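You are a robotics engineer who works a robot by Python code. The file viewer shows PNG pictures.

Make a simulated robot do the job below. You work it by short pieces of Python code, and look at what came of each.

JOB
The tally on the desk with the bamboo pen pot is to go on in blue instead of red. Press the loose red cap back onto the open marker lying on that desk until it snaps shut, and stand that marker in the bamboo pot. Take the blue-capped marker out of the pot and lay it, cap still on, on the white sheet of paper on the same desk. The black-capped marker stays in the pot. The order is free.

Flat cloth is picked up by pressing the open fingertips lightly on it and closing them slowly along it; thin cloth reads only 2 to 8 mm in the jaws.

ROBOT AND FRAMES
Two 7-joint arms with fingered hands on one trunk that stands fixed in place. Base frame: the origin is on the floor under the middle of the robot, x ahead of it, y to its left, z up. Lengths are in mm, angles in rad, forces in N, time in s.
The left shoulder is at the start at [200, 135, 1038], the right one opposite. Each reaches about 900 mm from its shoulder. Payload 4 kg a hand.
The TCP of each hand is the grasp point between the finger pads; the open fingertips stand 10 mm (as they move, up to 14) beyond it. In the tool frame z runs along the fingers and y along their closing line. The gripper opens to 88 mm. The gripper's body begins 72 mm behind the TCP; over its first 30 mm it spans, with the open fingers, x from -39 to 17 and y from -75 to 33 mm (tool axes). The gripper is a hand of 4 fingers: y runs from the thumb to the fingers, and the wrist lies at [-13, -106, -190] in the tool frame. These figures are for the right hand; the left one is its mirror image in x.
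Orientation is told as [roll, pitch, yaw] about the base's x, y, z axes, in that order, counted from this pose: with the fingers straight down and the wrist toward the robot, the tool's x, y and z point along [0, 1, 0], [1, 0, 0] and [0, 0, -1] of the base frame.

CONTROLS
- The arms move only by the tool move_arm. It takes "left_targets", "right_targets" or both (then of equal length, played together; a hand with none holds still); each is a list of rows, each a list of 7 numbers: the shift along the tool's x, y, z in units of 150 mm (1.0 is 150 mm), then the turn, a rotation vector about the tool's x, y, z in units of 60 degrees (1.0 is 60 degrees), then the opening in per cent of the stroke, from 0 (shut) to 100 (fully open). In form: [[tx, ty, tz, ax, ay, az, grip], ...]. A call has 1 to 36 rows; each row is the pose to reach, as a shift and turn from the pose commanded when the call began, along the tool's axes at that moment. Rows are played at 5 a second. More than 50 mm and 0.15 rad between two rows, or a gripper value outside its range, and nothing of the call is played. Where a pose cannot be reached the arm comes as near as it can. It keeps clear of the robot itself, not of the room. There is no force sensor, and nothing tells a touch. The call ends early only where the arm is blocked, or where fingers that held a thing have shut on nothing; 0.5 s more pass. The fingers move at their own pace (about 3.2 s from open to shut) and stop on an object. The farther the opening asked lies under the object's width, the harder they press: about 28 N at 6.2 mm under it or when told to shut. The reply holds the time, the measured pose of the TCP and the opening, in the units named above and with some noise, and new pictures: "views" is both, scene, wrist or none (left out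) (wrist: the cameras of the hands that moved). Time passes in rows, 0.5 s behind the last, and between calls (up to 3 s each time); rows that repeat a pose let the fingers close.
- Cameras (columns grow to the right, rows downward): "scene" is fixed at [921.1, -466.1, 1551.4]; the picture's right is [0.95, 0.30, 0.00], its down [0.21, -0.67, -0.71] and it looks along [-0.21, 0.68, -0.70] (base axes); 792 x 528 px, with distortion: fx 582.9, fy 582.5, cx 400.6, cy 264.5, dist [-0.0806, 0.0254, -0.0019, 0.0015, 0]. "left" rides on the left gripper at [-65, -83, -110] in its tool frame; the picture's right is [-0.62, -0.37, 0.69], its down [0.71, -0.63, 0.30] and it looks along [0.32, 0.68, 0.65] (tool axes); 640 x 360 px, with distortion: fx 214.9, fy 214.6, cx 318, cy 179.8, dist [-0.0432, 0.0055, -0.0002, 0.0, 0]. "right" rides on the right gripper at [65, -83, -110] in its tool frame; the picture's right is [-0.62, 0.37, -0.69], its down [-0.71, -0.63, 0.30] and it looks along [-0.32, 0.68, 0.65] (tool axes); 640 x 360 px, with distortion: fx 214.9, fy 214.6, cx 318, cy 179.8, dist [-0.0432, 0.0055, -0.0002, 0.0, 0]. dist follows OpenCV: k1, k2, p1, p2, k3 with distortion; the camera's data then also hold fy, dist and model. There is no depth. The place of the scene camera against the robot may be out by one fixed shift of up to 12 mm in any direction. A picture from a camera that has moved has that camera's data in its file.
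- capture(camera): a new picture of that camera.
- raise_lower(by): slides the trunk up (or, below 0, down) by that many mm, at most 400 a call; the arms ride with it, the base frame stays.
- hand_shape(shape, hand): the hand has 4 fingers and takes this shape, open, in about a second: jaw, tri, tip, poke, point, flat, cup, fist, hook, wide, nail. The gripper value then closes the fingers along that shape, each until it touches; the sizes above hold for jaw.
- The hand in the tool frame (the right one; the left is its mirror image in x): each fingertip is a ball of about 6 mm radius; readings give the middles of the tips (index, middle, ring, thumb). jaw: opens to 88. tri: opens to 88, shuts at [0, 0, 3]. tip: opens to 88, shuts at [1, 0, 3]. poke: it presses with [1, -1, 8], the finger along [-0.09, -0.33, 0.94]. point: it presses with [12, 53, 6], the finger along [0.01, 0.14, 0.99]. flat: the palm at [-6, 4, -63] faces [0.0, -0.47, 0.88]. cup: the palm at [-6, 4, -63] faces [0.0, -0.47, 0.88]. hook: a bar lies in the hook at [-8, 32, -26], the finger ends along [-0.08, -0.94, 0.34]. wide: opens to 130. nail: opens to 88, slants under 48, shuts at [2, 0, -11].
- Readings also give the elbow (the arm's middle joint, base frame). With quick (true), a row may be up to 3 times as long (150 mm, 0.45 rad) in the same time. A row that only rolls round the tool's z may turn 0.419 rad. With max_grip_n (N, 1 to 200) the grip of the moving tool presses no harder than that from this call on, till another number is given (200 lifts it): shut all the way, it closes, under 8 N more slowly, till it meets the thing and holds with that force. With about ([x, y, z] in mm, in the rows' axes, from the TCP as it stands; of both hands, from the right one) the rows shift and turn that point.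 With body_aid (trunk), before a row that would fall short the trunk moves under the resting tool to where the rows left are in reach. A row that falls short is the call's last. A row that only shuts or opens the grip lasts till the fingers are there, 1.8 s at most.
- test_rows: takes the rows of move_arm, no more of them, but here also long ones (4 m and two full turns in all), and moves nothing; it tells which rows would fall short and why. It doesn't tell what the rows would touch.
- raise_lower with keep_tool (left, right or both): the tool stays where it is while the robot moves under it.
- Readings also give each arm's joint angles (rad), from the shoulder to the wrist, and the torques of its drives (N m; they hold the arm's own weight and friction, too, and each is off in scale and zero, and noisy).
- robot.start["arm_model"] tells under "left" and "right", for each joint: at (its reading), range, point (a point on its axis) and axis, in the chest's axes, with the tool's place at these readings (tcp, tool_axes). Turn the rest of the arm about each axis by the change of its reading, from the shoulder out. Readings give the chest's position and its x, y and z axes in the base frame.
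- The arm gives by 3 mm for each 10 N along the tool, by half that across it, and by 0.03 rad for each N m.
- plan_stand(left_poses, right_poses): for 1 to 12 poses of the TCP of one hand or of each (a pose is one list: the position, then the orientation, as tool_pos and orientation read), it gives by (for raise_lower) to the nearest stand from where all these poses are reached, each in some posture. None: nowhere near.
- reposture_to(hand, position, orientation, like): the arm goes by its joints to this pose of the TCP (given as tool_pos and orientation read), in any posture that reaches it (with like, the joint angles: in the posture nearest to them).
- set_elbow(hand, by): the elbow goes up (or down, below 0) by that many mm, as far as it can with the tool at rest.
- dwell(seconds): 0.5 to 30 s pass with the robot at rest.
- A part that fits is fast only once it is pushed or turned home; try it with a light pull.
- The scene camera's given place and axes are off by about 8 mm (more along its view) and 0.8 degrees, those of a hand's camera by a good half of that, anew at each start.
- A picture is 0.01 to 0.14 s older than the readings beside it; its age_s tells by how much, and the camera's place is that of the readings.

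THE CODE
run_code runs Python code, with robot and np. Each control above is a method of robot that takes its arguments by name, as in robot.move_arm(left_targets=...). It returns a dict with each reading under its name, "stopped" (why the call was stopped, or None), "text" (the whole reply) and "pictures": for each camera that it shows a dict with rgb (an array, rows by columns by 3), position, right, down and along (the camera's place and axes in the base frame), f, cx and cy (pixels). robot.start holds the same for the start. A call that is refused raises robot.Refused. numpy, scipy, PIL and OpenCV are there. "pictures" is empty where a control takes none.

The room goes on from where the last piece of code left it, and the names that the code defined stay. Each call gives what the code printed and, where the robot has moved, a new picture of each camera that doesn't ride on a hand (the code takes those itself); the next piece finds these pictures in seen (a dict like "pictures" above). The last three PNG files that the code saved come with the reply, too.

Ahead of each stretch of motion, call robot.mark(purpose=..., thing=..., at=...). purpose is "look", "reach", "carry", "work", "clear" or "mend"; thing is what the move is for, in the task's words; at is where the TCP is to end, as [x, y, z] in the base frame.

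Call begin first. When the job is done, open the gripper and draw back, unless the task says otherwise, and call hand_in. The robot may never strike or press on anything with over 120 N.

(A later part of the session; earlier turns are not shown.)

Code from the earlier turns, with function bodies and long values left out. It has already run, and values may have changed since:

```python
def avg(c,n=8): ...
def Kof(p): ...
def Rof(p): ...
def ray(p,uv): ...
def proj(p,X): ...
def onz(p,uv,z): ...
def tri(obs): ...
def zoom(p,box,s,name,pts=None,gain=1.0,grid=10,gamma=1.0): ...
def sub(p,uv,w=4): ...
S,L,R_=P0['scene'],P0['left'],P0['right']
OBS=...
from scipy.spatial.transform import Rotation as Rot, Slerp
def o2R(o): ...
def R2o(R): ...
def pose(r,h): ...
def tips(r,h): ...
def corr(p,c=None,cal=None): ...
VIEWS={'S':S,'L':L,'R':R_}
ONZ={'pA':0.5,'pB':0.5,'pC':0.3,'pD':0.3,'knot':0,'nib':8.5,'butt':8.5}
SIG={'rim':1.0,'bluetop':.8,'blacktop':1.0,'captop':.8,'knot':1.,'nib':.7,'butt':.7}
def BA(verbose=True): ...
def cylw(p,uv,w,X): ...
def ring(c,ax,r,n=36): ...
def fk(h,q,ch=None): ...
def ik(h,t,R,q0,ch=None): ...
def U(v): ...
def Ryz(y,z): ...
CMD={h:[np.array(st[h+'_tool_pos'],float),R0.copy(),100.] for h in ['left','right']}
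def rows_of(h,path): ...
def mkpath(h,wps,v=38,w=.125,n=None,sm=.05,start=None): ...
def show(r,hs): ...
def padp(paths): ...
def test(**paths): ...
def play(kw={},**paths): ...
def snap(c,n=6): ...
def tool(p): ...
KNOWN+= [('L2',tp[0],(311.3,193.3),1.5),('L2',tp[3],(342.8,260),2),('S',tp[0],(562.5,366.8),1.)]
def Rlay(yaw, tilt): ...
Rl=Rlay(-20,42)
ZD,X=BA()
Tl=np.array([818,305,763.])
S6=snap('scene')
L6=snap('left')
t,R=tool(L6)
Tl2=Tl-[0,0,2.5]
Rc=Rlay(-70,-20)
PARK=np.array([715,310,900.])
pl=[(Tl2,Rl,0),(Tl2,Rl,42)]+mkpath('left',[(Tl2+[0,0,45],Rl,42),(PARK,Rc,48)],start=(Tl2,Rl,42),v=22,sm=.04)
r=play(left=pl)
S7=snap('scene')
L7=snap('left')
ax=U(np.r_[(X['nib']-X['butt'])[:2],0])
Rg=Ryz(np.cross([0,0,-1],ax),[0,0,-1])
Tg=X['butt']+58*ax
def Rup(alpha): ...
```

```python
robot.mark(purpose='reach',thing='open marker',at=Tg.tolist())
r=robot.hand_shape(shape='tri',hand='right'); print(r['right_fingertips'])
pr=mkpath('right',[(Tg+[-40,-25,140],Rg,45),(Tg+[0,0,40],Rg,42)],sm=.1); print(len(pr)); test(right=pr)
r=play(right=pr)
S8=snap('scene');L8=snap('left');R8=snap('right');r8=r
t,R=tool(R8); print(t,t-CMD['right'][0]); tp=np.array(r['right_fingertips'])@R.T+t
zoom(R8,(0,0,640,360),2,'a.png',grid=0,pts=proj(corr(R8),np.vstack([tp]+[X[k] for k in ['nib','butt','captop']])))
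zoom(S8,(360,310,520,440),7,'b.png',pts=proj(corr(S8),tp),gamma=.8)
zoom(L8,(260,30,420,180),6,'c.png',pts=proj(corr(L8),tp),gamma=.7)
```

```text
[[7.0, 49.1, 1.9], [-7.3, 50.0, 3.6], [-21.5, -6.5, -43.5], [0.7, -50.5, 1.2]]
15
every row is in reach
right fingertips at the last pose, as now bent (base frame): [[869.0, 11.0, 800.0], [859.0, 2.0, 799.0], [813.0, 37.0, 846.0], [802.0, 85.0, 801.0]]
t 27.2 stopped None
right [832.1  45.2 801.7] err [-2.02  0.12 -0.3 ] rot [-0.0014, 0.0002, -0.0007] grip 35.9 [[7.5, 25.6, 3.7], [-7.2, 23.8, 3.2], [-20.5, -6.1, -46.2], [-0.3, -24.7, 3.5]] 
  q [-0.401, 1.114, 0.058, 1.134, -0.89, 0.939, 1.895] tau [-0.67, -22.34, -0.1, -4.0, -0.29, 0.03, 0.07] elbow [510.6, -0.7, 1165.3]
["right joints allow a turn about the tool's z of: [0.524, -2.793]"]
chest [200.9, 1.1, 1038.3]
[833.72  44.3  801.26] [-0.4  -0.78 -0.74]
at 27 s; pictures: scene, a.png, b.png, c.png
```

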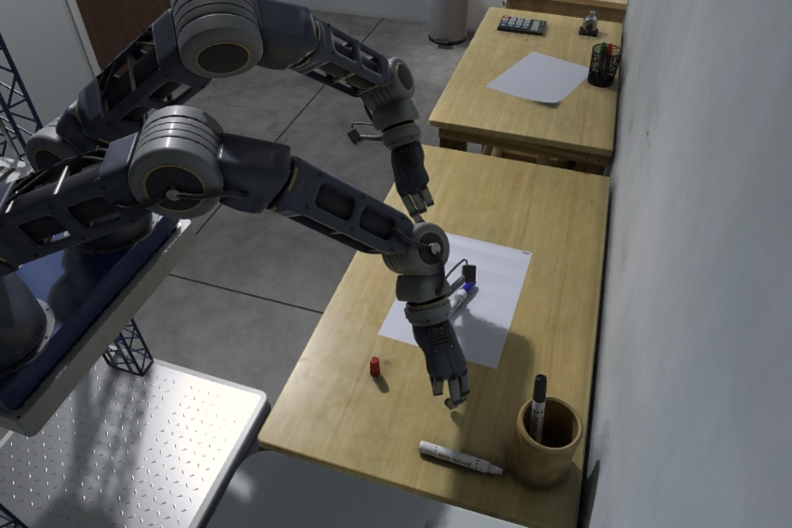

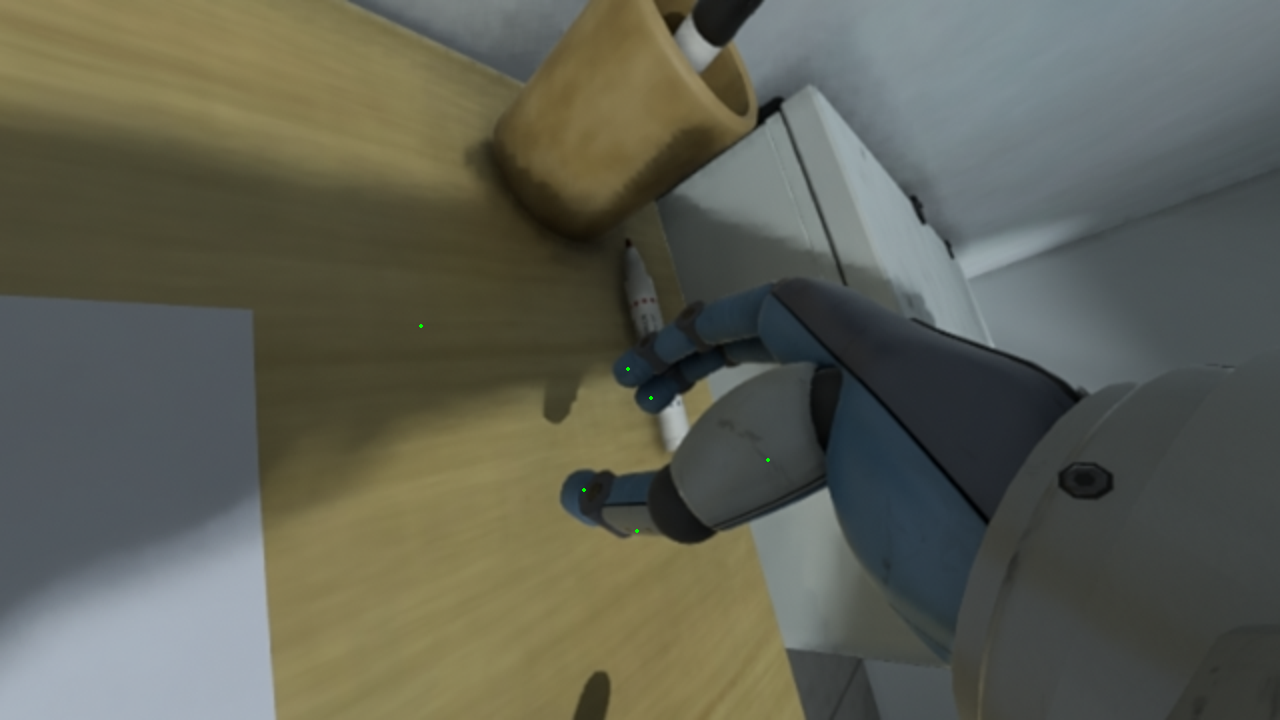

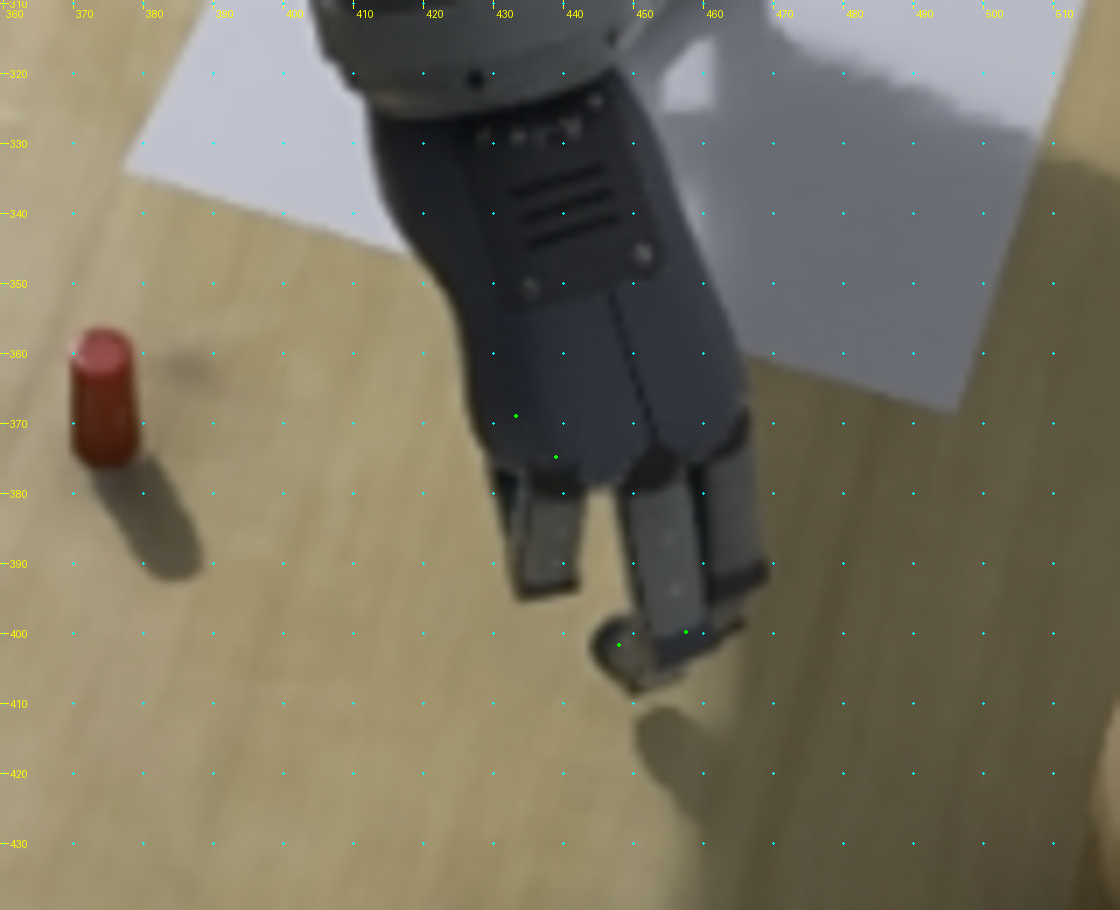

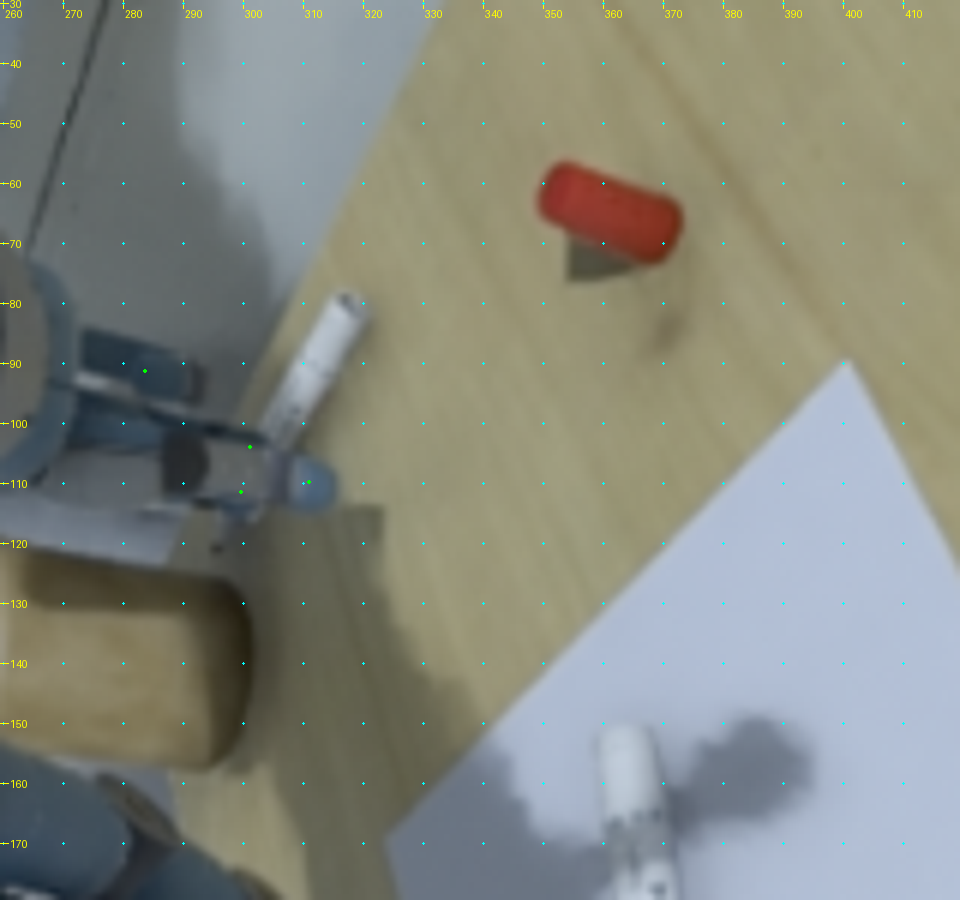

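```python
S9=snap('scene');R9=snap('right')
print(np.abs(S9['rgb']-S8['rgb'])[430:490,400:520].max())
zoom(S9,(400,415,540,505),9,'a.png',gamma=.8)
zoom(R9,(270,100,380,245),7,'b.png',gamma=.7,gain=1.3)
```

```text
1.8333333333333286
at 27 s; pictures: a.png, b.png
```

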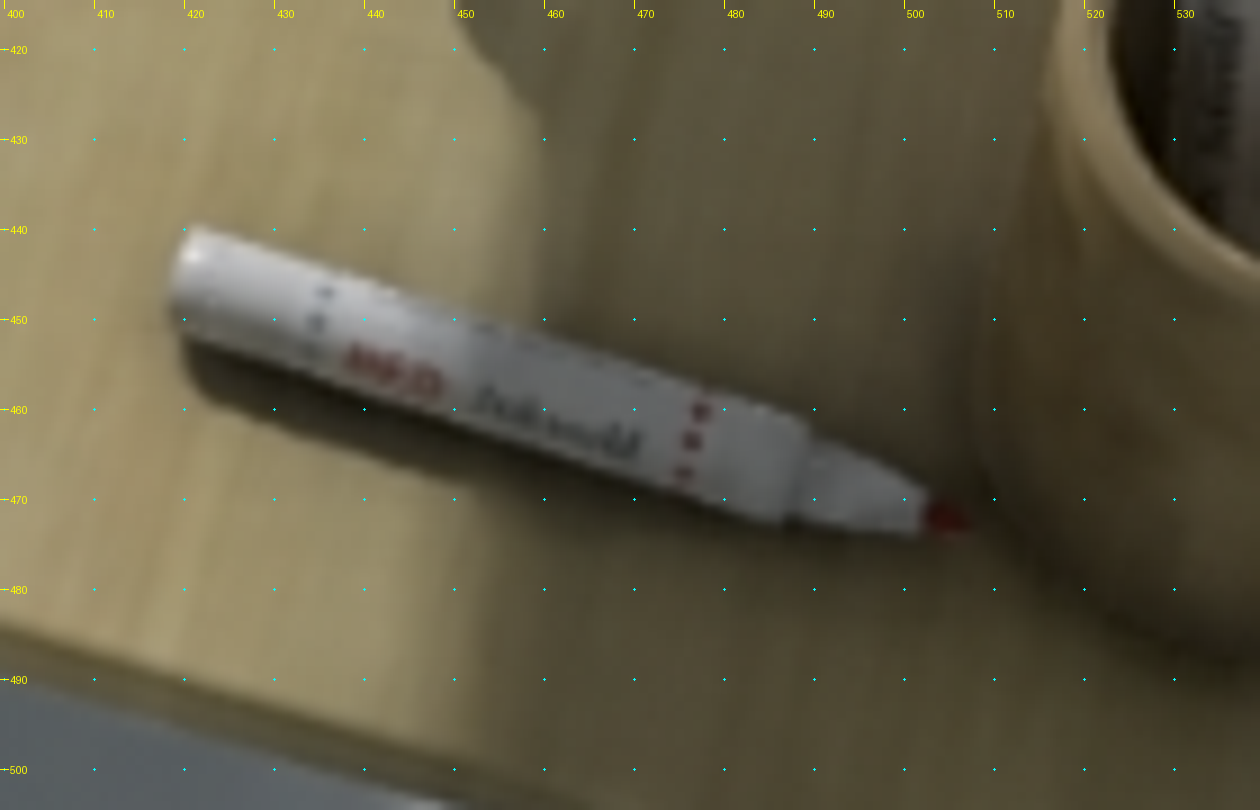

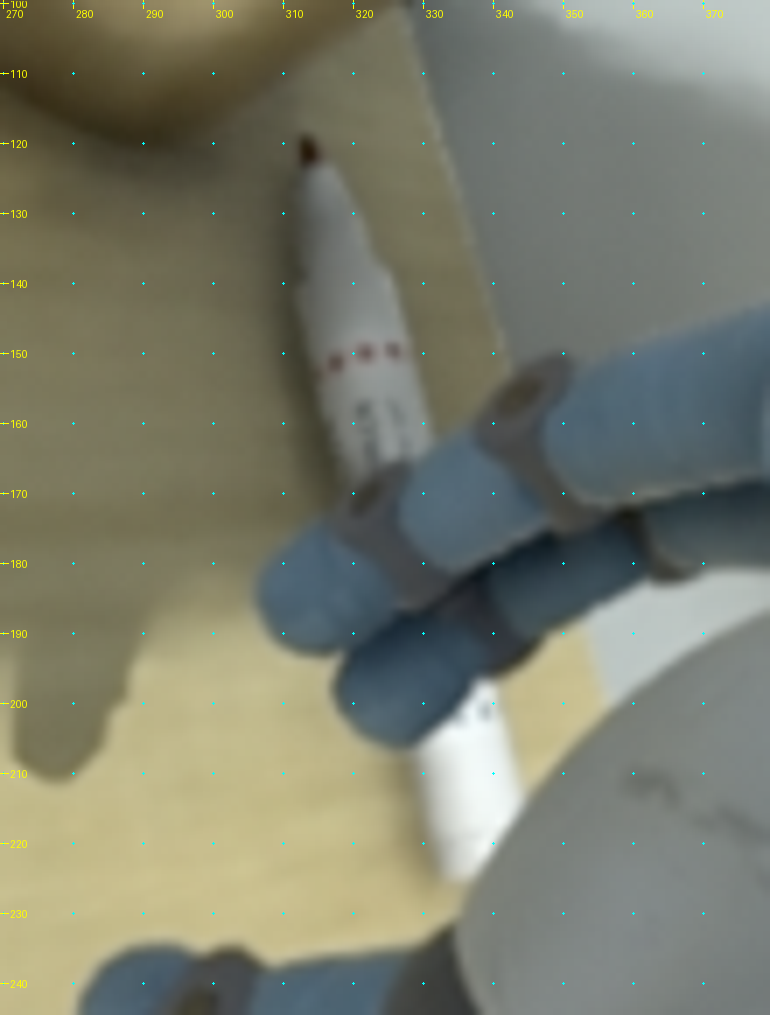

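```python
VIEWS['R9']=R9; VIEWS['L8']=L8
OBS['nib2']={'S':(504.6,472.2),'R9':(313.7,121),'L8':(295.8,120.8)}; OBS['butt2']={'S':(419.8,445.3),'R9':(338.7,219.5),'L8':(317.5,81)}
ONZ.update(nib2=8.5,butt2=8.5); SIG.update(nib2=.5,butt2=1.5)
OBS['pC2']={'S':tuple(sub(S9,(496,368))),'R9':tuple(sub(R9,(126,155))),'L8':tuple(sub(L8,(324,169)))}; ONZ['pC2']=.3
OBS['pD2']={'S':tuple(sub(S9,(377,333))),'L8':tuple(sub(L8,(400,89)))}; ONZ['pD2']=.3
OBS['captop']['L8']=(352.6,61.3); OBS['capbot']['L8']=(369.3,68)
KNOWN+=[('R9',tp[0],(314.8,184.5),1.2),('R9',tp[1],(325.7,198),1.2),('R9',tp[3],(293.3,247.5),1.5),('L8',tp[3],(311,110),1.)]
ZD,X=BA()
print(np.linalg.norm(X['nib2']-X['butt2']))
print('cabinet back corner',tri([(corr(R9),(406,42)),(corr(R_),(302,110))]))
ax=U(np.r_[(X['nib2']-X['butt2'])[:2],0]); Rg=Ryz(np.cross([0,0,-1],ax),[0,0,-1])
Tg=X['butt2']+56*ax; Tg[2]=ZD+12; print(ax,Tg,'wrist',Tg+Rg@[-13,-106,-190],np.linalg.norm(Tg+Rg@[-13,-106,-190]-[200,-135,1038]),'cam',Tg+Rg@[65,-83,-110])
test(right=[(Tg+[0,0,35],Rg,42),(Tg,Rg,42)])
```

```text
cost 36.95781480119666 zd 749.2000927330124 0.6053755875866648
{'scene': array([-6.58, -2.05, 27.4 ,  0.28,  0.57, -0.05]), 'left': array([ 4.62, -1.67,  6.42, -0.21, -0.26,  0.23]), 'right': array([-1.77,  1.16, -1.63, -0.3 ,  0.3 , -0.04])}
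pA [707.86 444.1  749.62] [1.01 1.09 0.76]
pB [917.5  431.66 749.85] [1.02 1.02 0.76]
pC [898.02 135.24 749.6 ] [0.65 0.71 0.67]
pD [688.61 148.95 749.41] [0.61 0.76 0.67]
nib [888.18  87.36 757.61] [0.9  0.95 0.73]
butt [788.29   9.45 757.88] [0.82 0.97 0.72]
captop [711.26  70.54 783.24] [0.7  0.92 0.88]
knot [723.5   95.97 749.19] [0.92 1.32 0.75]
bluetop [974.62  33.52 899.6 ] [1.11 0.67 0.71]
blacktop [958.56  26.77 899.45] [1.3  0.78 0.8 ]
rim [985.42  -7.36 853.66] [1.28 0.91 1.02]
capbot [711.74  70.14 749.48] [0.82 1.16 0.75]
nib2 [943.71 -43.07 757.65] [0.73 0.84 0.68]
butt2 [820.24 -38.02 757.71] [1.45 1.85 0.76]
pC2 [897.88 135.43 749.47] [0.6  0.62 0.73]
pD2 [688.63 148.44 749.15] [0.68 0.86 0.71]
[('L', 'tip', [1.2, 0.9]), ('L', 'tip', [0.0, 1.0]), ('L', 'tip', [1.8, -1.9]), ('R', 'tip', [-0.8, 1.5]), ('R', 'tip', [0.4, 1.2]), ('R', 'tip', [1.0, -1.5]), ('S', 'tip', [-1.5, -1.0]), ('S', 'tip', [1.1, 0.1]), ('L2', 'tip', [0.2, 2.7]), ('L2', 'tip', [-1.3, -2.0]), ('R9', 'tip', [-0.0, 1.2]), ('R9', 'tip', [-0.3, -3.0]), ('L', 'rim', [-1.3, 0.2]), ('R', 'capbot', [0.1, 1.7]), ('L', 'capbot', [1.1, 1.0]), ('S', 'butt2', [1.6, 0.6]), ('R9', 'butt2', [0.4, 1.3])]
123.56493555500289
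cabinet back corner (array([1027.49, -155.6 ,  863.51]), [0.5, 0.5])
[ 1.   -0.04  0.  ] [876.2  -40.31 761.2 ] wrist [867.55  66.14 951.2 ] 702.5718047849425 cam [944.54  39.96 871.2 ]
right hand would fall short: row 1, 2 (row 1: the arm is stretched; short by 13.0 mm and 0.105 rad; no clear posture reaches the last pose from here; it does with the tool turned by [0.349, -0.384, 0.0] rad about the base axes; with body_aid the robot looks for a place from which the rows are in reach)
right fingertips at the last pose, as now bent (base frame): [[881.0, -65.0, 758.0], [867.0, -64.0, 759.0], [855.0, -33.0, 808.0], [876.0, -15.0, 759.0]]
at 27 s; pictures: scene
```

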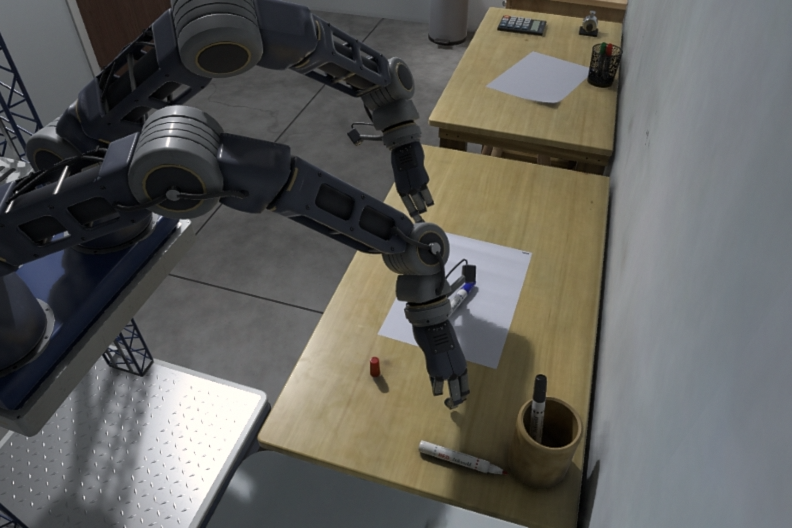

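```python
b2=X['nib2']-126.3*ax
def Rgr(p): return Rg@Rot.from_euler('y',p,degrees=True).as_matrix()
for s,p in [(42,4),(45,5),(45,7),(48,7),(40,5)]:
    T=b2+s*ax; T[2]=ZD+12; Rr=Rgr(p); w=T+Rr@[-13,-106,-190]
    print(s,p,T,np.linalg.norm(w-[200,-135,1038]),'cam',T+Rr@[65,-83,-110])
    test(right=mkpath('right',[(T+[0,0,30],Rr,42),(T,Rr,42)]))
t,R=tool(R9)
zoom(S9,(420,235,500,325),10,'a.png',gamma=.7,pts=proj(corr(S9),np.vstack([R9['position'],ring(R9['position'],S9['along'],20)])))
```

```text
42 4 [859.48 -39.62 761.2 ] 674.7409487190941 cam [919.99  40.97 875.47]
every row is in reach
right fingertips at the last pose, as now bent (base frame): [[865.0, -65.0, 758.0], [851.0, -63.0, 758.0], [835.0, -32.0, 806.0], [860.0, -14.0, 759.0]]
45 5 [862.47 -39.74 761.2 ] 674.5362630880481 cam [920.99  40.93 876.45]
every row is in reach
right fingertips at the last pose, as now bent (base frame): [[868.0, -65.0, 758.0], [854.0, -63.0, 758.0], [837.0, -32.0, 806.0], [863.0, -15.0, 759.0]]
45 7 [862.47 -39.74 761.2 ] 668.5918986509454 cam [916.94  41.09 878.3 ]
every row is in reach
right fingertips at the last pose, as now bent (base frame): [[868.0, -65.0, 759.0], [854.0, -63.0, 758.0], [835.0, -32.0, 805.0], [863.0, -15.0, 759.0]]
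48 7 [865.47 -39.87 761.2 ] 671.3835719185982 cam [919.93  40.97 878.3 ]
every row is in reach
right fingertips at the last pose, as now bent (base frame): [[871.0, -65.0, 759.0], [857.0, -63.0, 758.0], [838.0, -32.0, 805.0], [866.0, -15.0, 759.0]]
40 5 [857.48 -39.54 761.2 ] 669.8798891267088 cam [915.99  41.13 876.45]
every row is in reach
right fingertips at the last pose, as now bent (base frame): [[863.0, -65.0, 758.0], [849.0, -63.0, 758.0], [832.0, -32.0, 806.0], [858.0, -14.0, 759.0]]
at 27 s; pictures: scene, a.png
```

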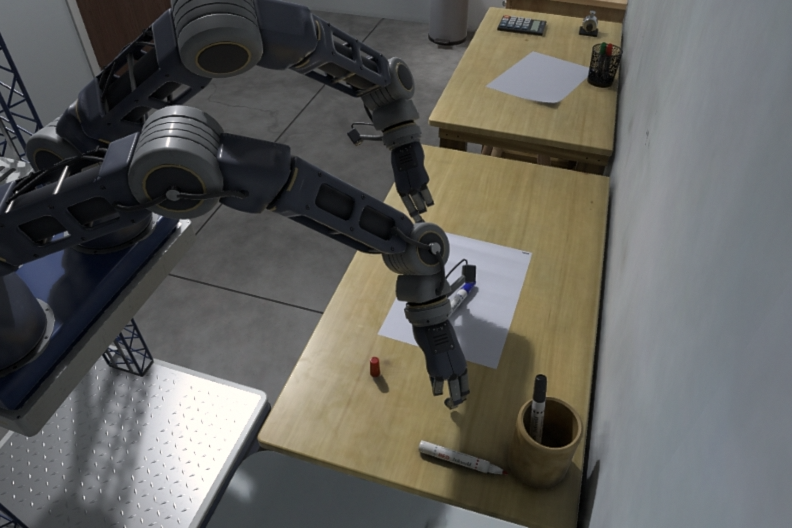

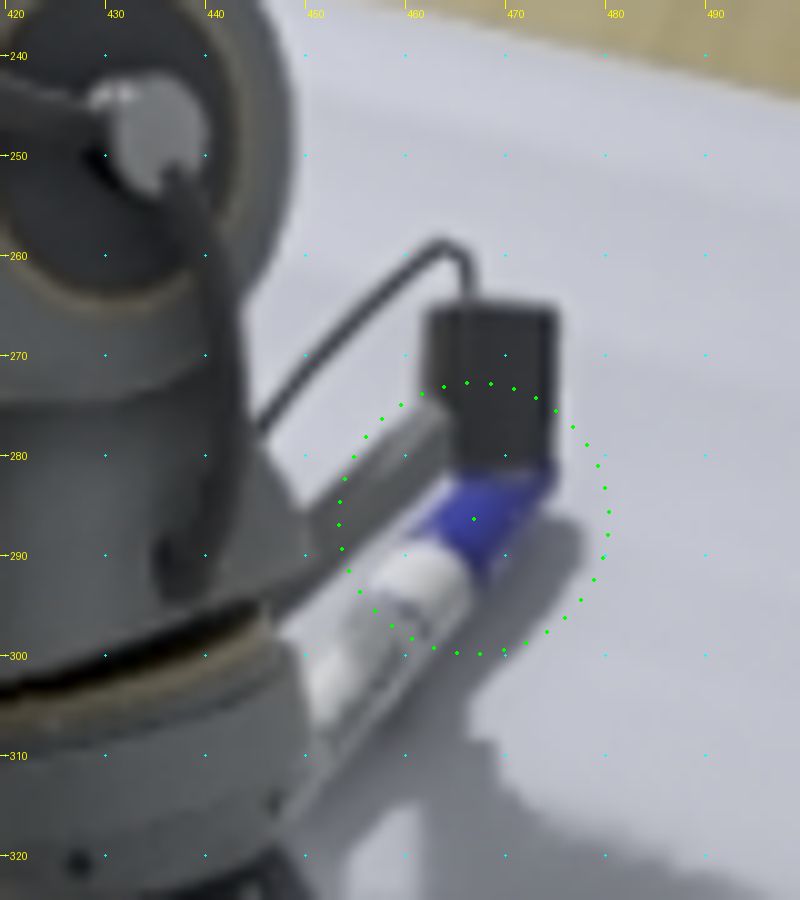

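```python
Rg2=Rgr(4.5); Tg=b2+44*ax; Tg[2]=ZD+12
robot.mark(purpose='reach',thing='open marker',at=Tg.tolist())
pr=mkpath('right',[(Tg+[0,0,28],Rg2,42)],v=25,w=.1); test(right=pr)
r=play(right=pr)
S10=snap('scene');L10=snap('left');R10=snap('right');r10=r
t,R=tool(R10); print(t,t-CMD['right'][0]); tp=np.array(r['right_fingertips'])@R.T+t
mk=np.vstack([ring(b2+s*ax,ax,8.5,16) for s in [0,44,101]]+[X['nib2']])
zoom(R10,(160,100,400,300),5,'a.png',gamma=.7,pts=proj(corr(R10),np.vstack([tp,mk])))
zoom(S10,(400,330,600,500),6,'b.png',pts=proj(corr(S10),np.vstack([tp,mk])),gamma=.8)
zoom(L10,(200,60,340,180),8,'c.png',pts=proj(corr(L10),tp),gamma=.7)
```

```text
every row is in reach
right fingertips at the last pose, as now bent (base frame): [[867.0, -65.0, 786.0], [853.0, -63.0, 786.0], [836.0, -32.0, 834.0], [862.0, -14.0, 787.0]]
t 29.5 stopped None
right [861.5 -39.3 788.9] err [ 0.03  0.4  -0.3 ] rot [0.0021, 0.0025, 0.0027] grip 35.9 [[7.5, 25.6, 3.7], [-7.2, 23.8, 3.2], [-20.5, -6.1, -46.2], [-0.3, -24.7, 3.5]] 
  q [-0.307, 1.368, -0.002, 0.62, -0.637, 1.379, 2.14] tau [-0.08, -23.86, -0.13, -4.45, -0.26, 0.3, 0.02] elbow [543.5, -26.3, 1075.2]
["right joints allow a turn about the tool's z of: [0.0, -3.316]"]
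chest [201.0, 1.0, 1038.3]
[862.13 -41.51 787.98] [ 0.66 -1.81 -1.22]
at 30 s; pictures: scene, a.png, b.png, c.png
```

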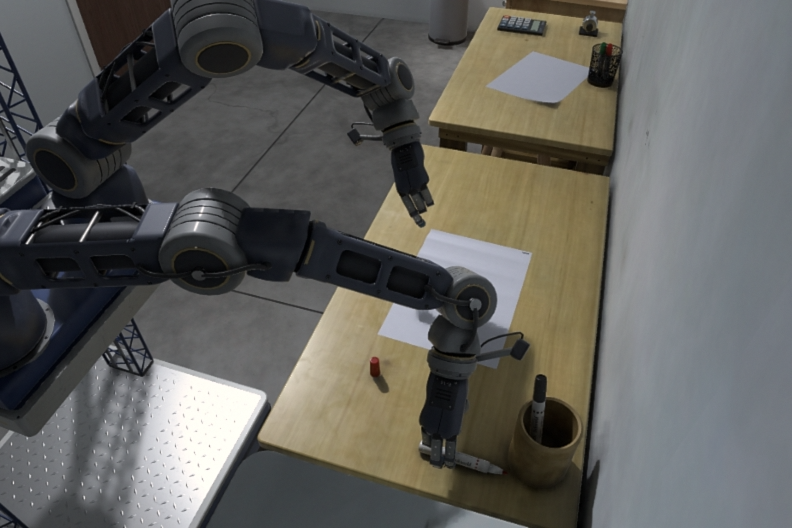

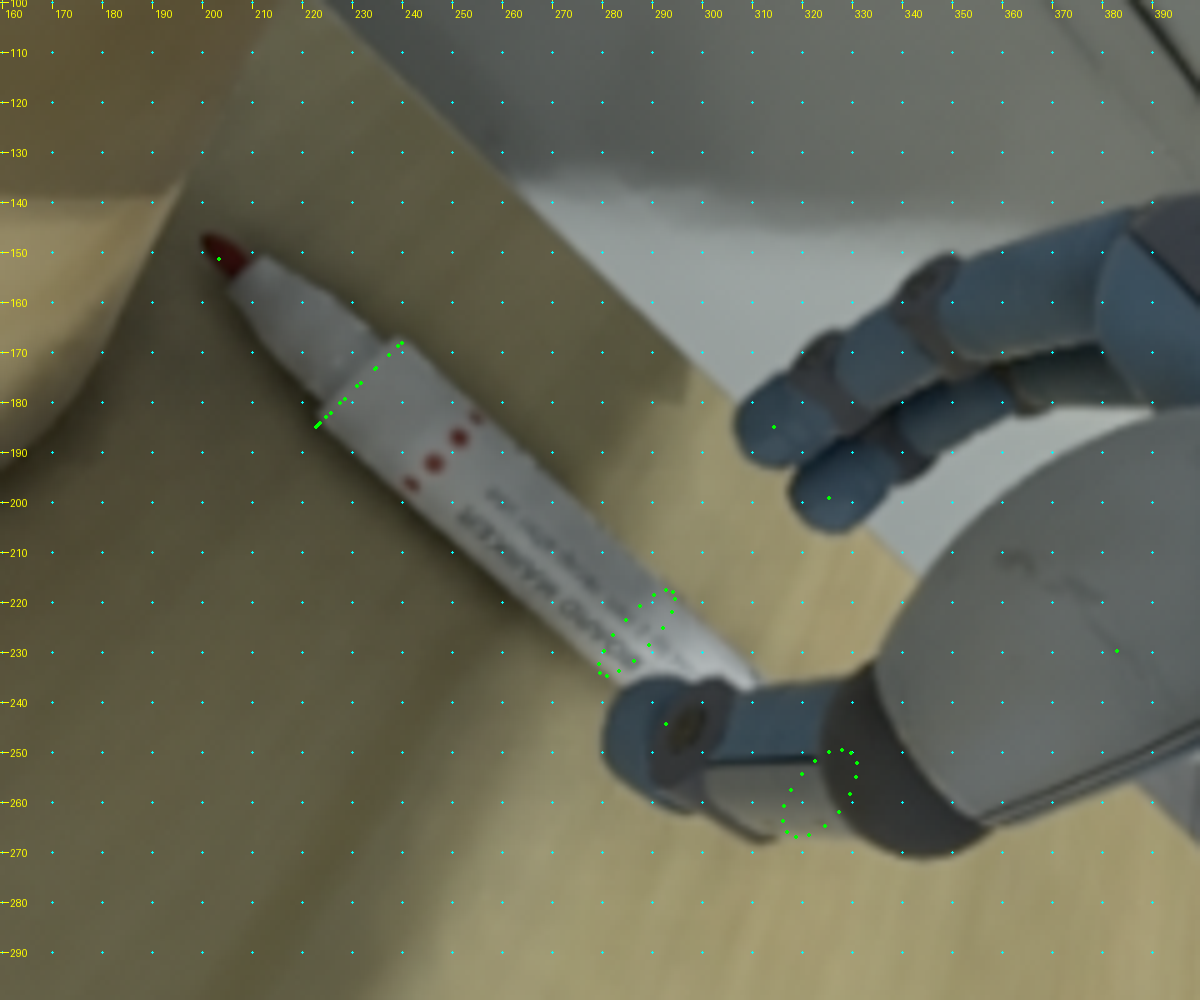

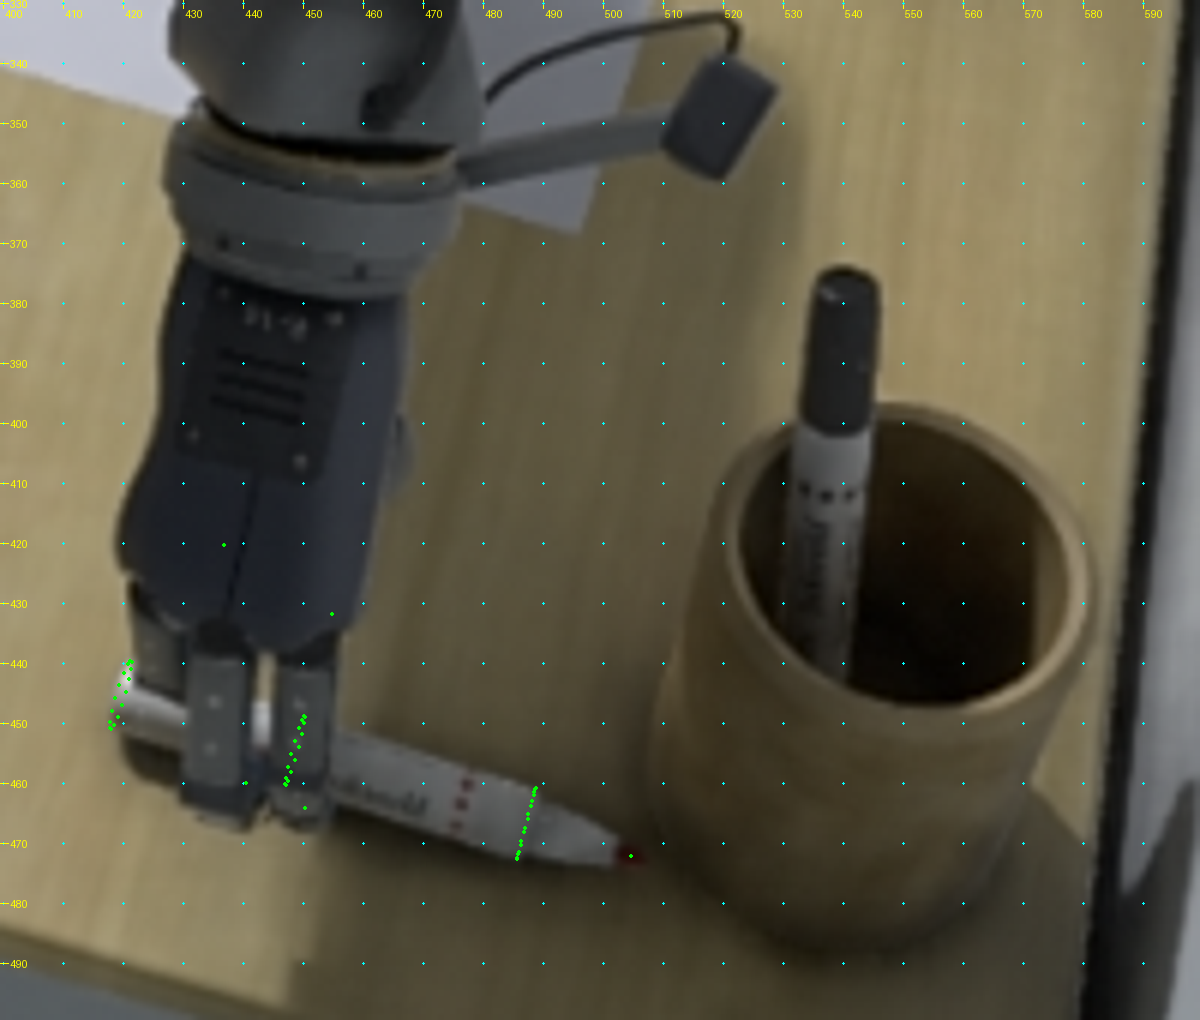

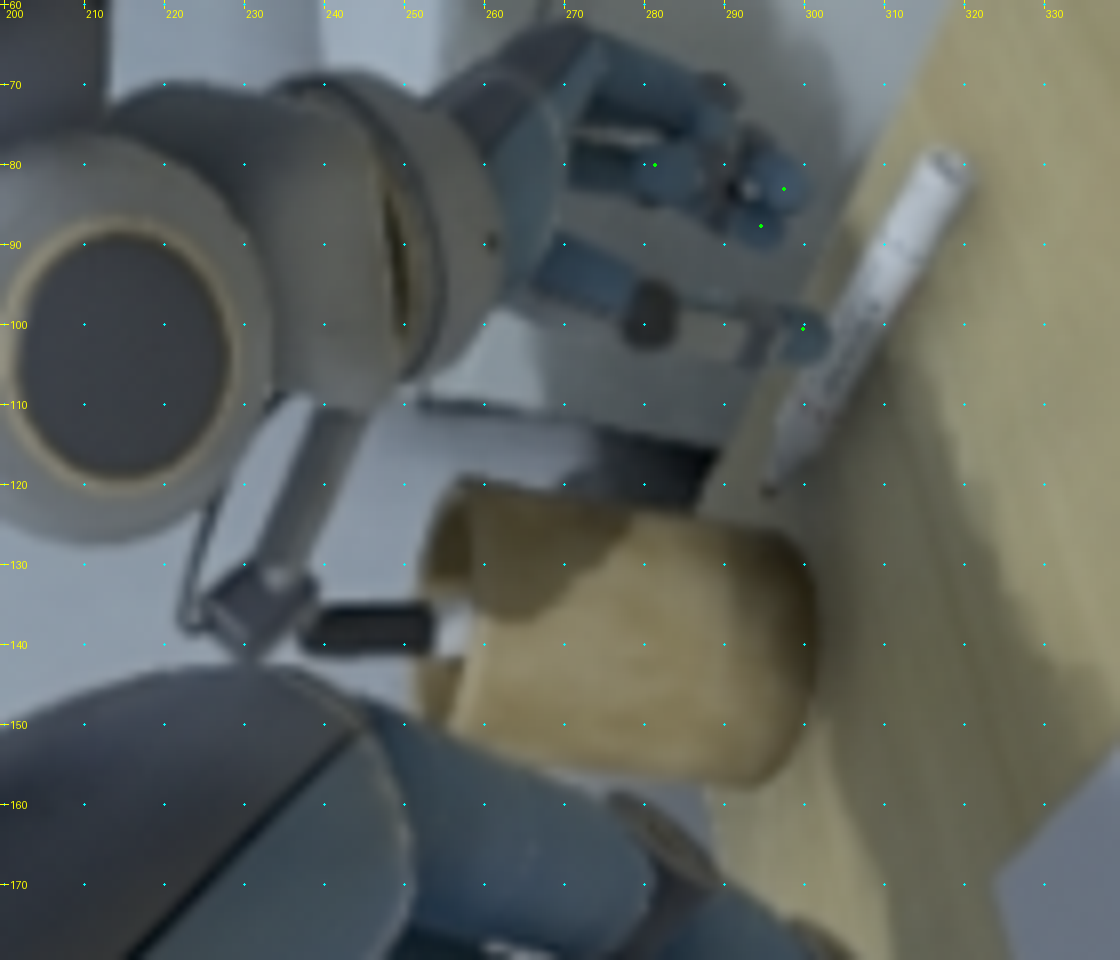

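```python
Tg2=Tg+[0,0.6,0.3]
pr=mkpath('right',[(Tg2,Rg2,36)],v=10)+[(Tg2,Rg2,0)]
r=play({'max_grip_n':200},right=pr)
S11=snap('scene');L11=snap('left');R11=snap('right');r11=r
t,R=tool(R11); print(t,t-CMD['right'][0]); tp=np.array(r['right_fingertips'])@R.T+t
zoom(R11,(160,90,400,290),5,'a.png',gamma=.7,pts=proj(corr(R11),np.vstack([tp,mk])))
zoom(L11,(200,60,340,180),8,'c.png',pts=proj(corr(L11),tp),gamma=.7)
AXT=Rg2.T@ax
def Rup2(al,a=None):
    a=AXT if a is None else a
    R=Rup(al); v=R@a; c=np.cross(v,[0,0,1]); return Rot.from_rotvec(U(c)*np.arcsin(np.linalg.norm(c))).as_matrix()@R
def sl(A,B,f): return Slerp([0,1],Rot.from_matrix([A,B]))(f).as_matrix()
for al,W in [(80,[640,-20,803]),(70,[630,-20,803]),(60,[630,-20,803]),(90,[630,-20,803])]:
    W=np.array(W,float); Ru=Rup2(al)
    pr=mkpath('right',[(Tg2+[-8,0,35],Rg2,0),(np.array([800,-20,870.]),sl(Rg2,Ru,.25),0),(np.array([700,-10,890.]),sl(Rg2,Ru,.65),0),(W+[0,0,55],Ru,0),(W+[0,0,25],Ru,0)],sm=.04)
    print(al,W,len(pr),'wrist',W+Ru@[-13,-106,-190]); test(right=pr+[(W,Ru,0)])
```

```text
t 32.4 stopped None
right [861.6 -38.6 763.3] err [0.13 0.5  1.8 ] rot [0.0011, 0.0035, 0.0047] grip 9.0 [[7.1, 10.6, 2.9], [-6.6, 9.7, 1.2], [-20.3, -6.3, -49.8], [1.2, -11.0, 2.0]] 
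  q [-0.309, 1.428, -0.007, 0.574, -0.634, 1.367, 2.149] tau [-0.07, -23.59, -0.54, -4.35, -0.25, 0.13, 0.07] elbow [545.1, -25.1, 1052.7]
["right joints allow a turn about the tool's z of: [0.0, -3.316]"]
chest [200.9, 1.0, 1038.3]
[862.21 -39.79 762.67] [ 0.74 -0.69  1.17]
80 [640. -20. 803.] 20 wrist [ 502.9  -187.13  775.13]
every row is in reach
right fingertips at the last pose, as now bent (base frame): [[650.0, -19.0, 812.0], [649.0, -19.0, 797.0], [625.0, -66.0, 779.0], [629.0, -16.0, 805.0]]
70 [630. -20. 803.] 20 wrist [ 465.96 -160.78  775.13]
right hand would fall short: row 14, 15, 16, 17, 18, 19, 20, 21 (row 14: joint 5, 7 at its end (1 is at the shoulder); short by 15.0 mm and 0.122 rad; another posture of the arm reaches the last pose; with body_aid the robot looks for a place from which the rows are in reach)
right fingertips at the last pose, as now bent (base frame): [[640.0, -21.0, 812.0], [639.0, -21.0, 797.0], [607.0, -63.0, 779.0], [619.0, -14.0, 805.0]]
60 [630. -20. 803.] 19 wrist [ 444.   -130.15  775.13]
right hand would fall short: row 13, 14, 15, 16, 17, 18, 19, 20 (row 13: joint 5, 7 at its end (1 is at the shoulder); short by 14.0 mm and 0.122 rad; another posture of the arm reaches the last pose; with body_aid the robot looks for a place from which the rows are in reach)
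right fingertips at the last pose, as now bent (base frame): [[640.0, -23.0, 812.0], [639.0, -23.0, 797.0], [600.0, -58.0, 779.0], [621.0, -13.0, 805.0]]
90 [630. -20. 803.] 21 wrist [ 524.   -208.39  775.13]
every row is in reach
right fingertips at the last pose, as now bent (base frame): [[640.0, -17.0, 812.0], [639.0, -17.0, 797.0], [623.0, -68.0, 779.0], [618.0, -18.0, 805.0]]
at 32 s; pictures: scene, a.png, c.png
```

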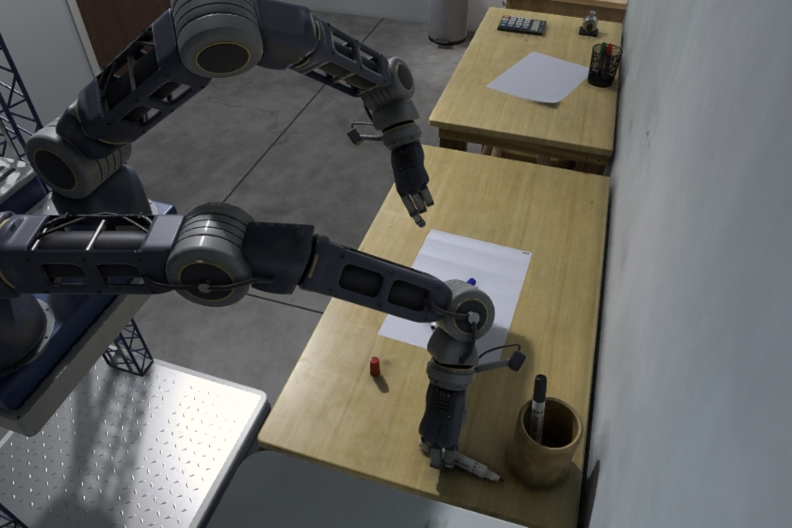

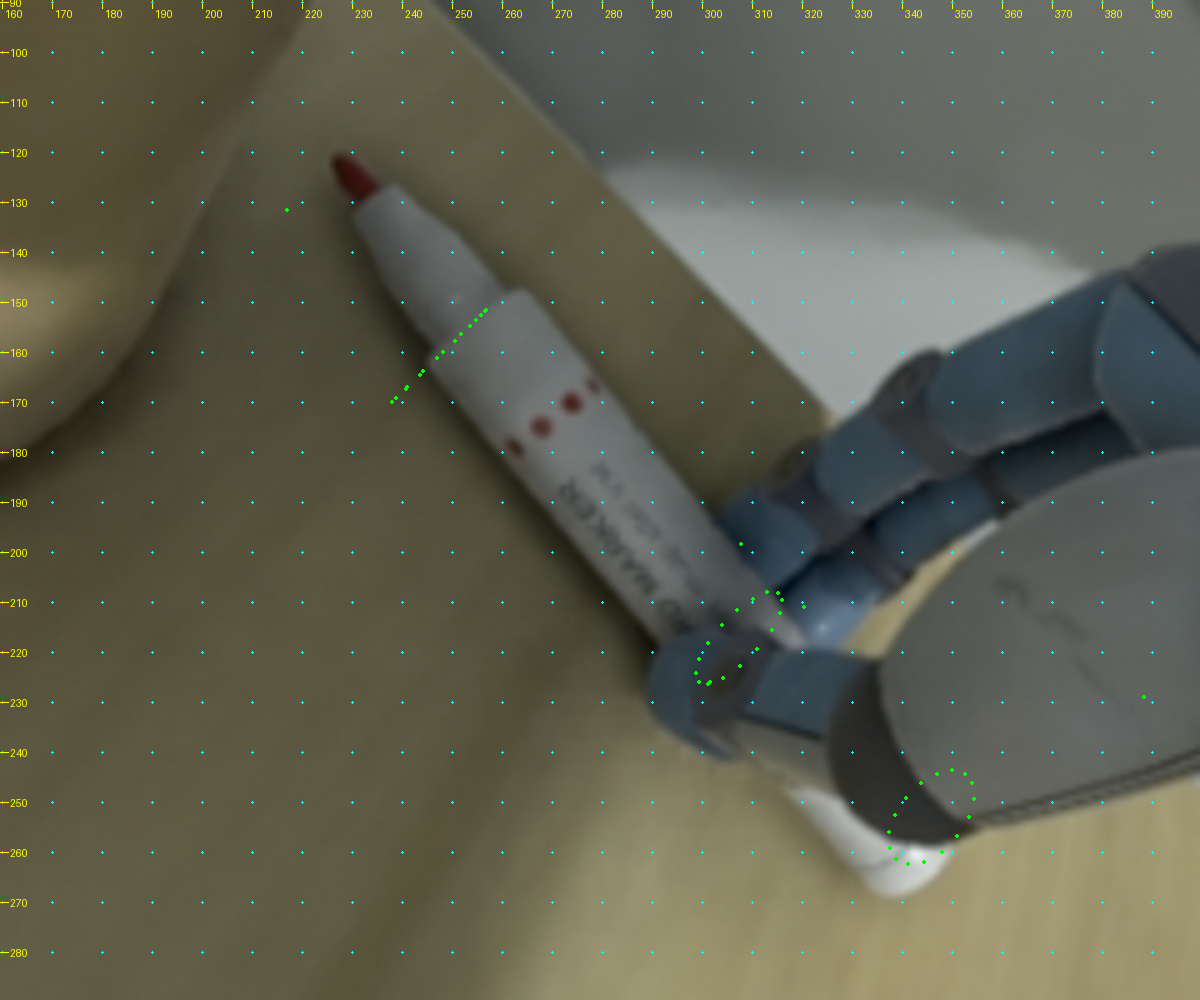

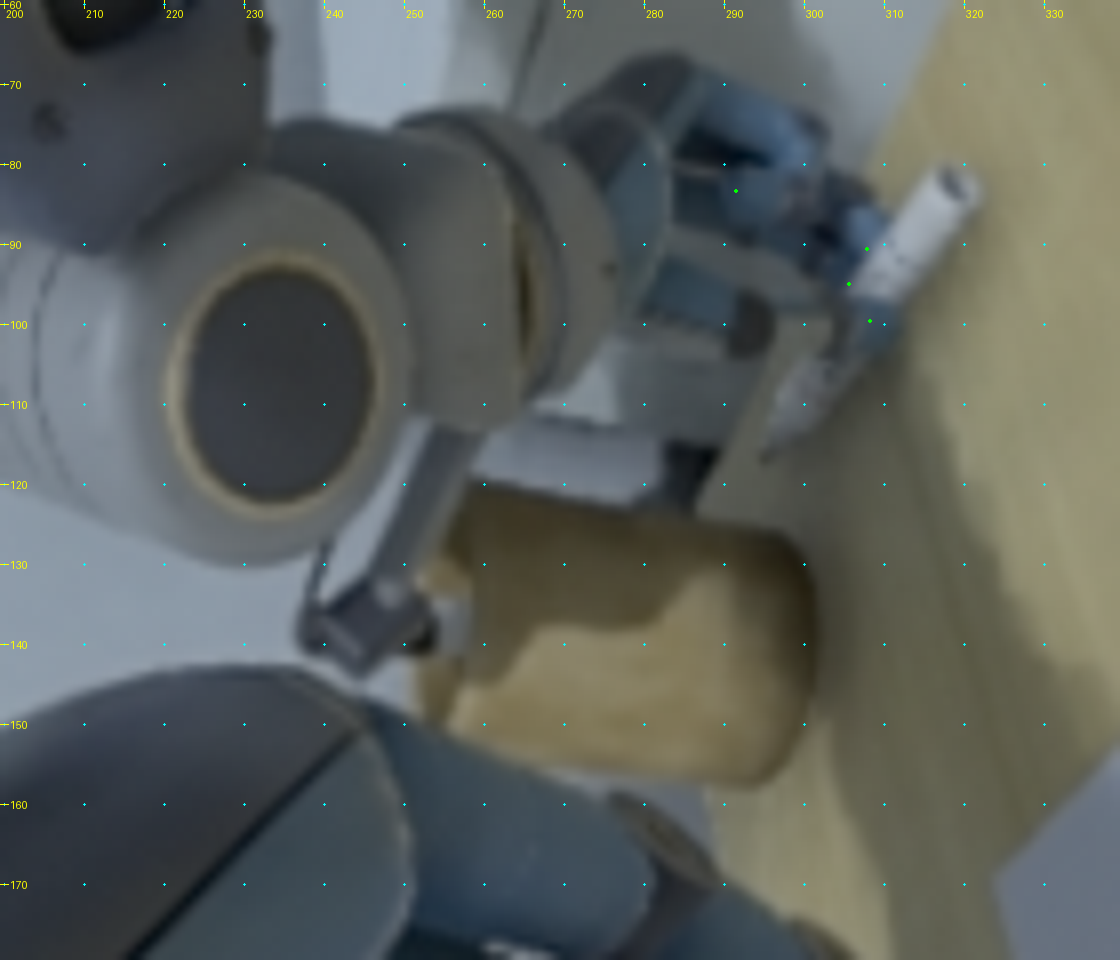

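```python
robot.mark(purpose='carry',thing='open marker',at=[640,-20,830])
T3=np.array([825,-15,795.])
pr=mkpath('right',[(Tg2+[-3,0,15],Rg2,0),(T3,Rg2,0)],v=18,sm=.1)
r=play(right=pr)
S12=snap('scene');L12=snap('left');R12=snap('right');r12=r
t,R=tool(R12); print(t,t-CMD['right'][0]); tp=np.array(r['right_fingertips'])@R.T+t
zoom(R12,(160,90,400,290),5,'a.png',gamma=.7,pts=proj(corr(R12),np.vstack([tp])))
zoom(S12,(370,380,500,470),9,'b.png',gamma=.8)
zoom(L12,(260,50,340,130),12,'c.png',pts=proj(corr(L12),tp),gamma=.7)
```

```text
t 33.9 stopped None
right [824.3 -14.4 793.6] err [-0.7  0.6 -1.4] rot [0.0001, 0.0025, 0.0017] grip 6.3 [[11.1, 8.4, 2.9], [-6.1, 10.5, 3.0], [-21.5, -3.7, -54.5], [0.9, -11.3, 2.1]] 
  q [-0.37, 1.23, -0.017, 0.908, -0.628, 1.283, 2.265] tau [0.2, -22.97, -0.34, -4.53, -0.22, 0.43, 0.0] elbow [529.6, -7.5, 1123.8]
["right joints allow a turn about the tool's z of: [0.349, -1.222]"]
chest [200.9, 1.0, 1038.3]
[825.38 -16.69 794.5 ] [ 0.38 -1.69 -0.5 ]
at 34 s; pictures: scene, a.png, b.png, c.png
```

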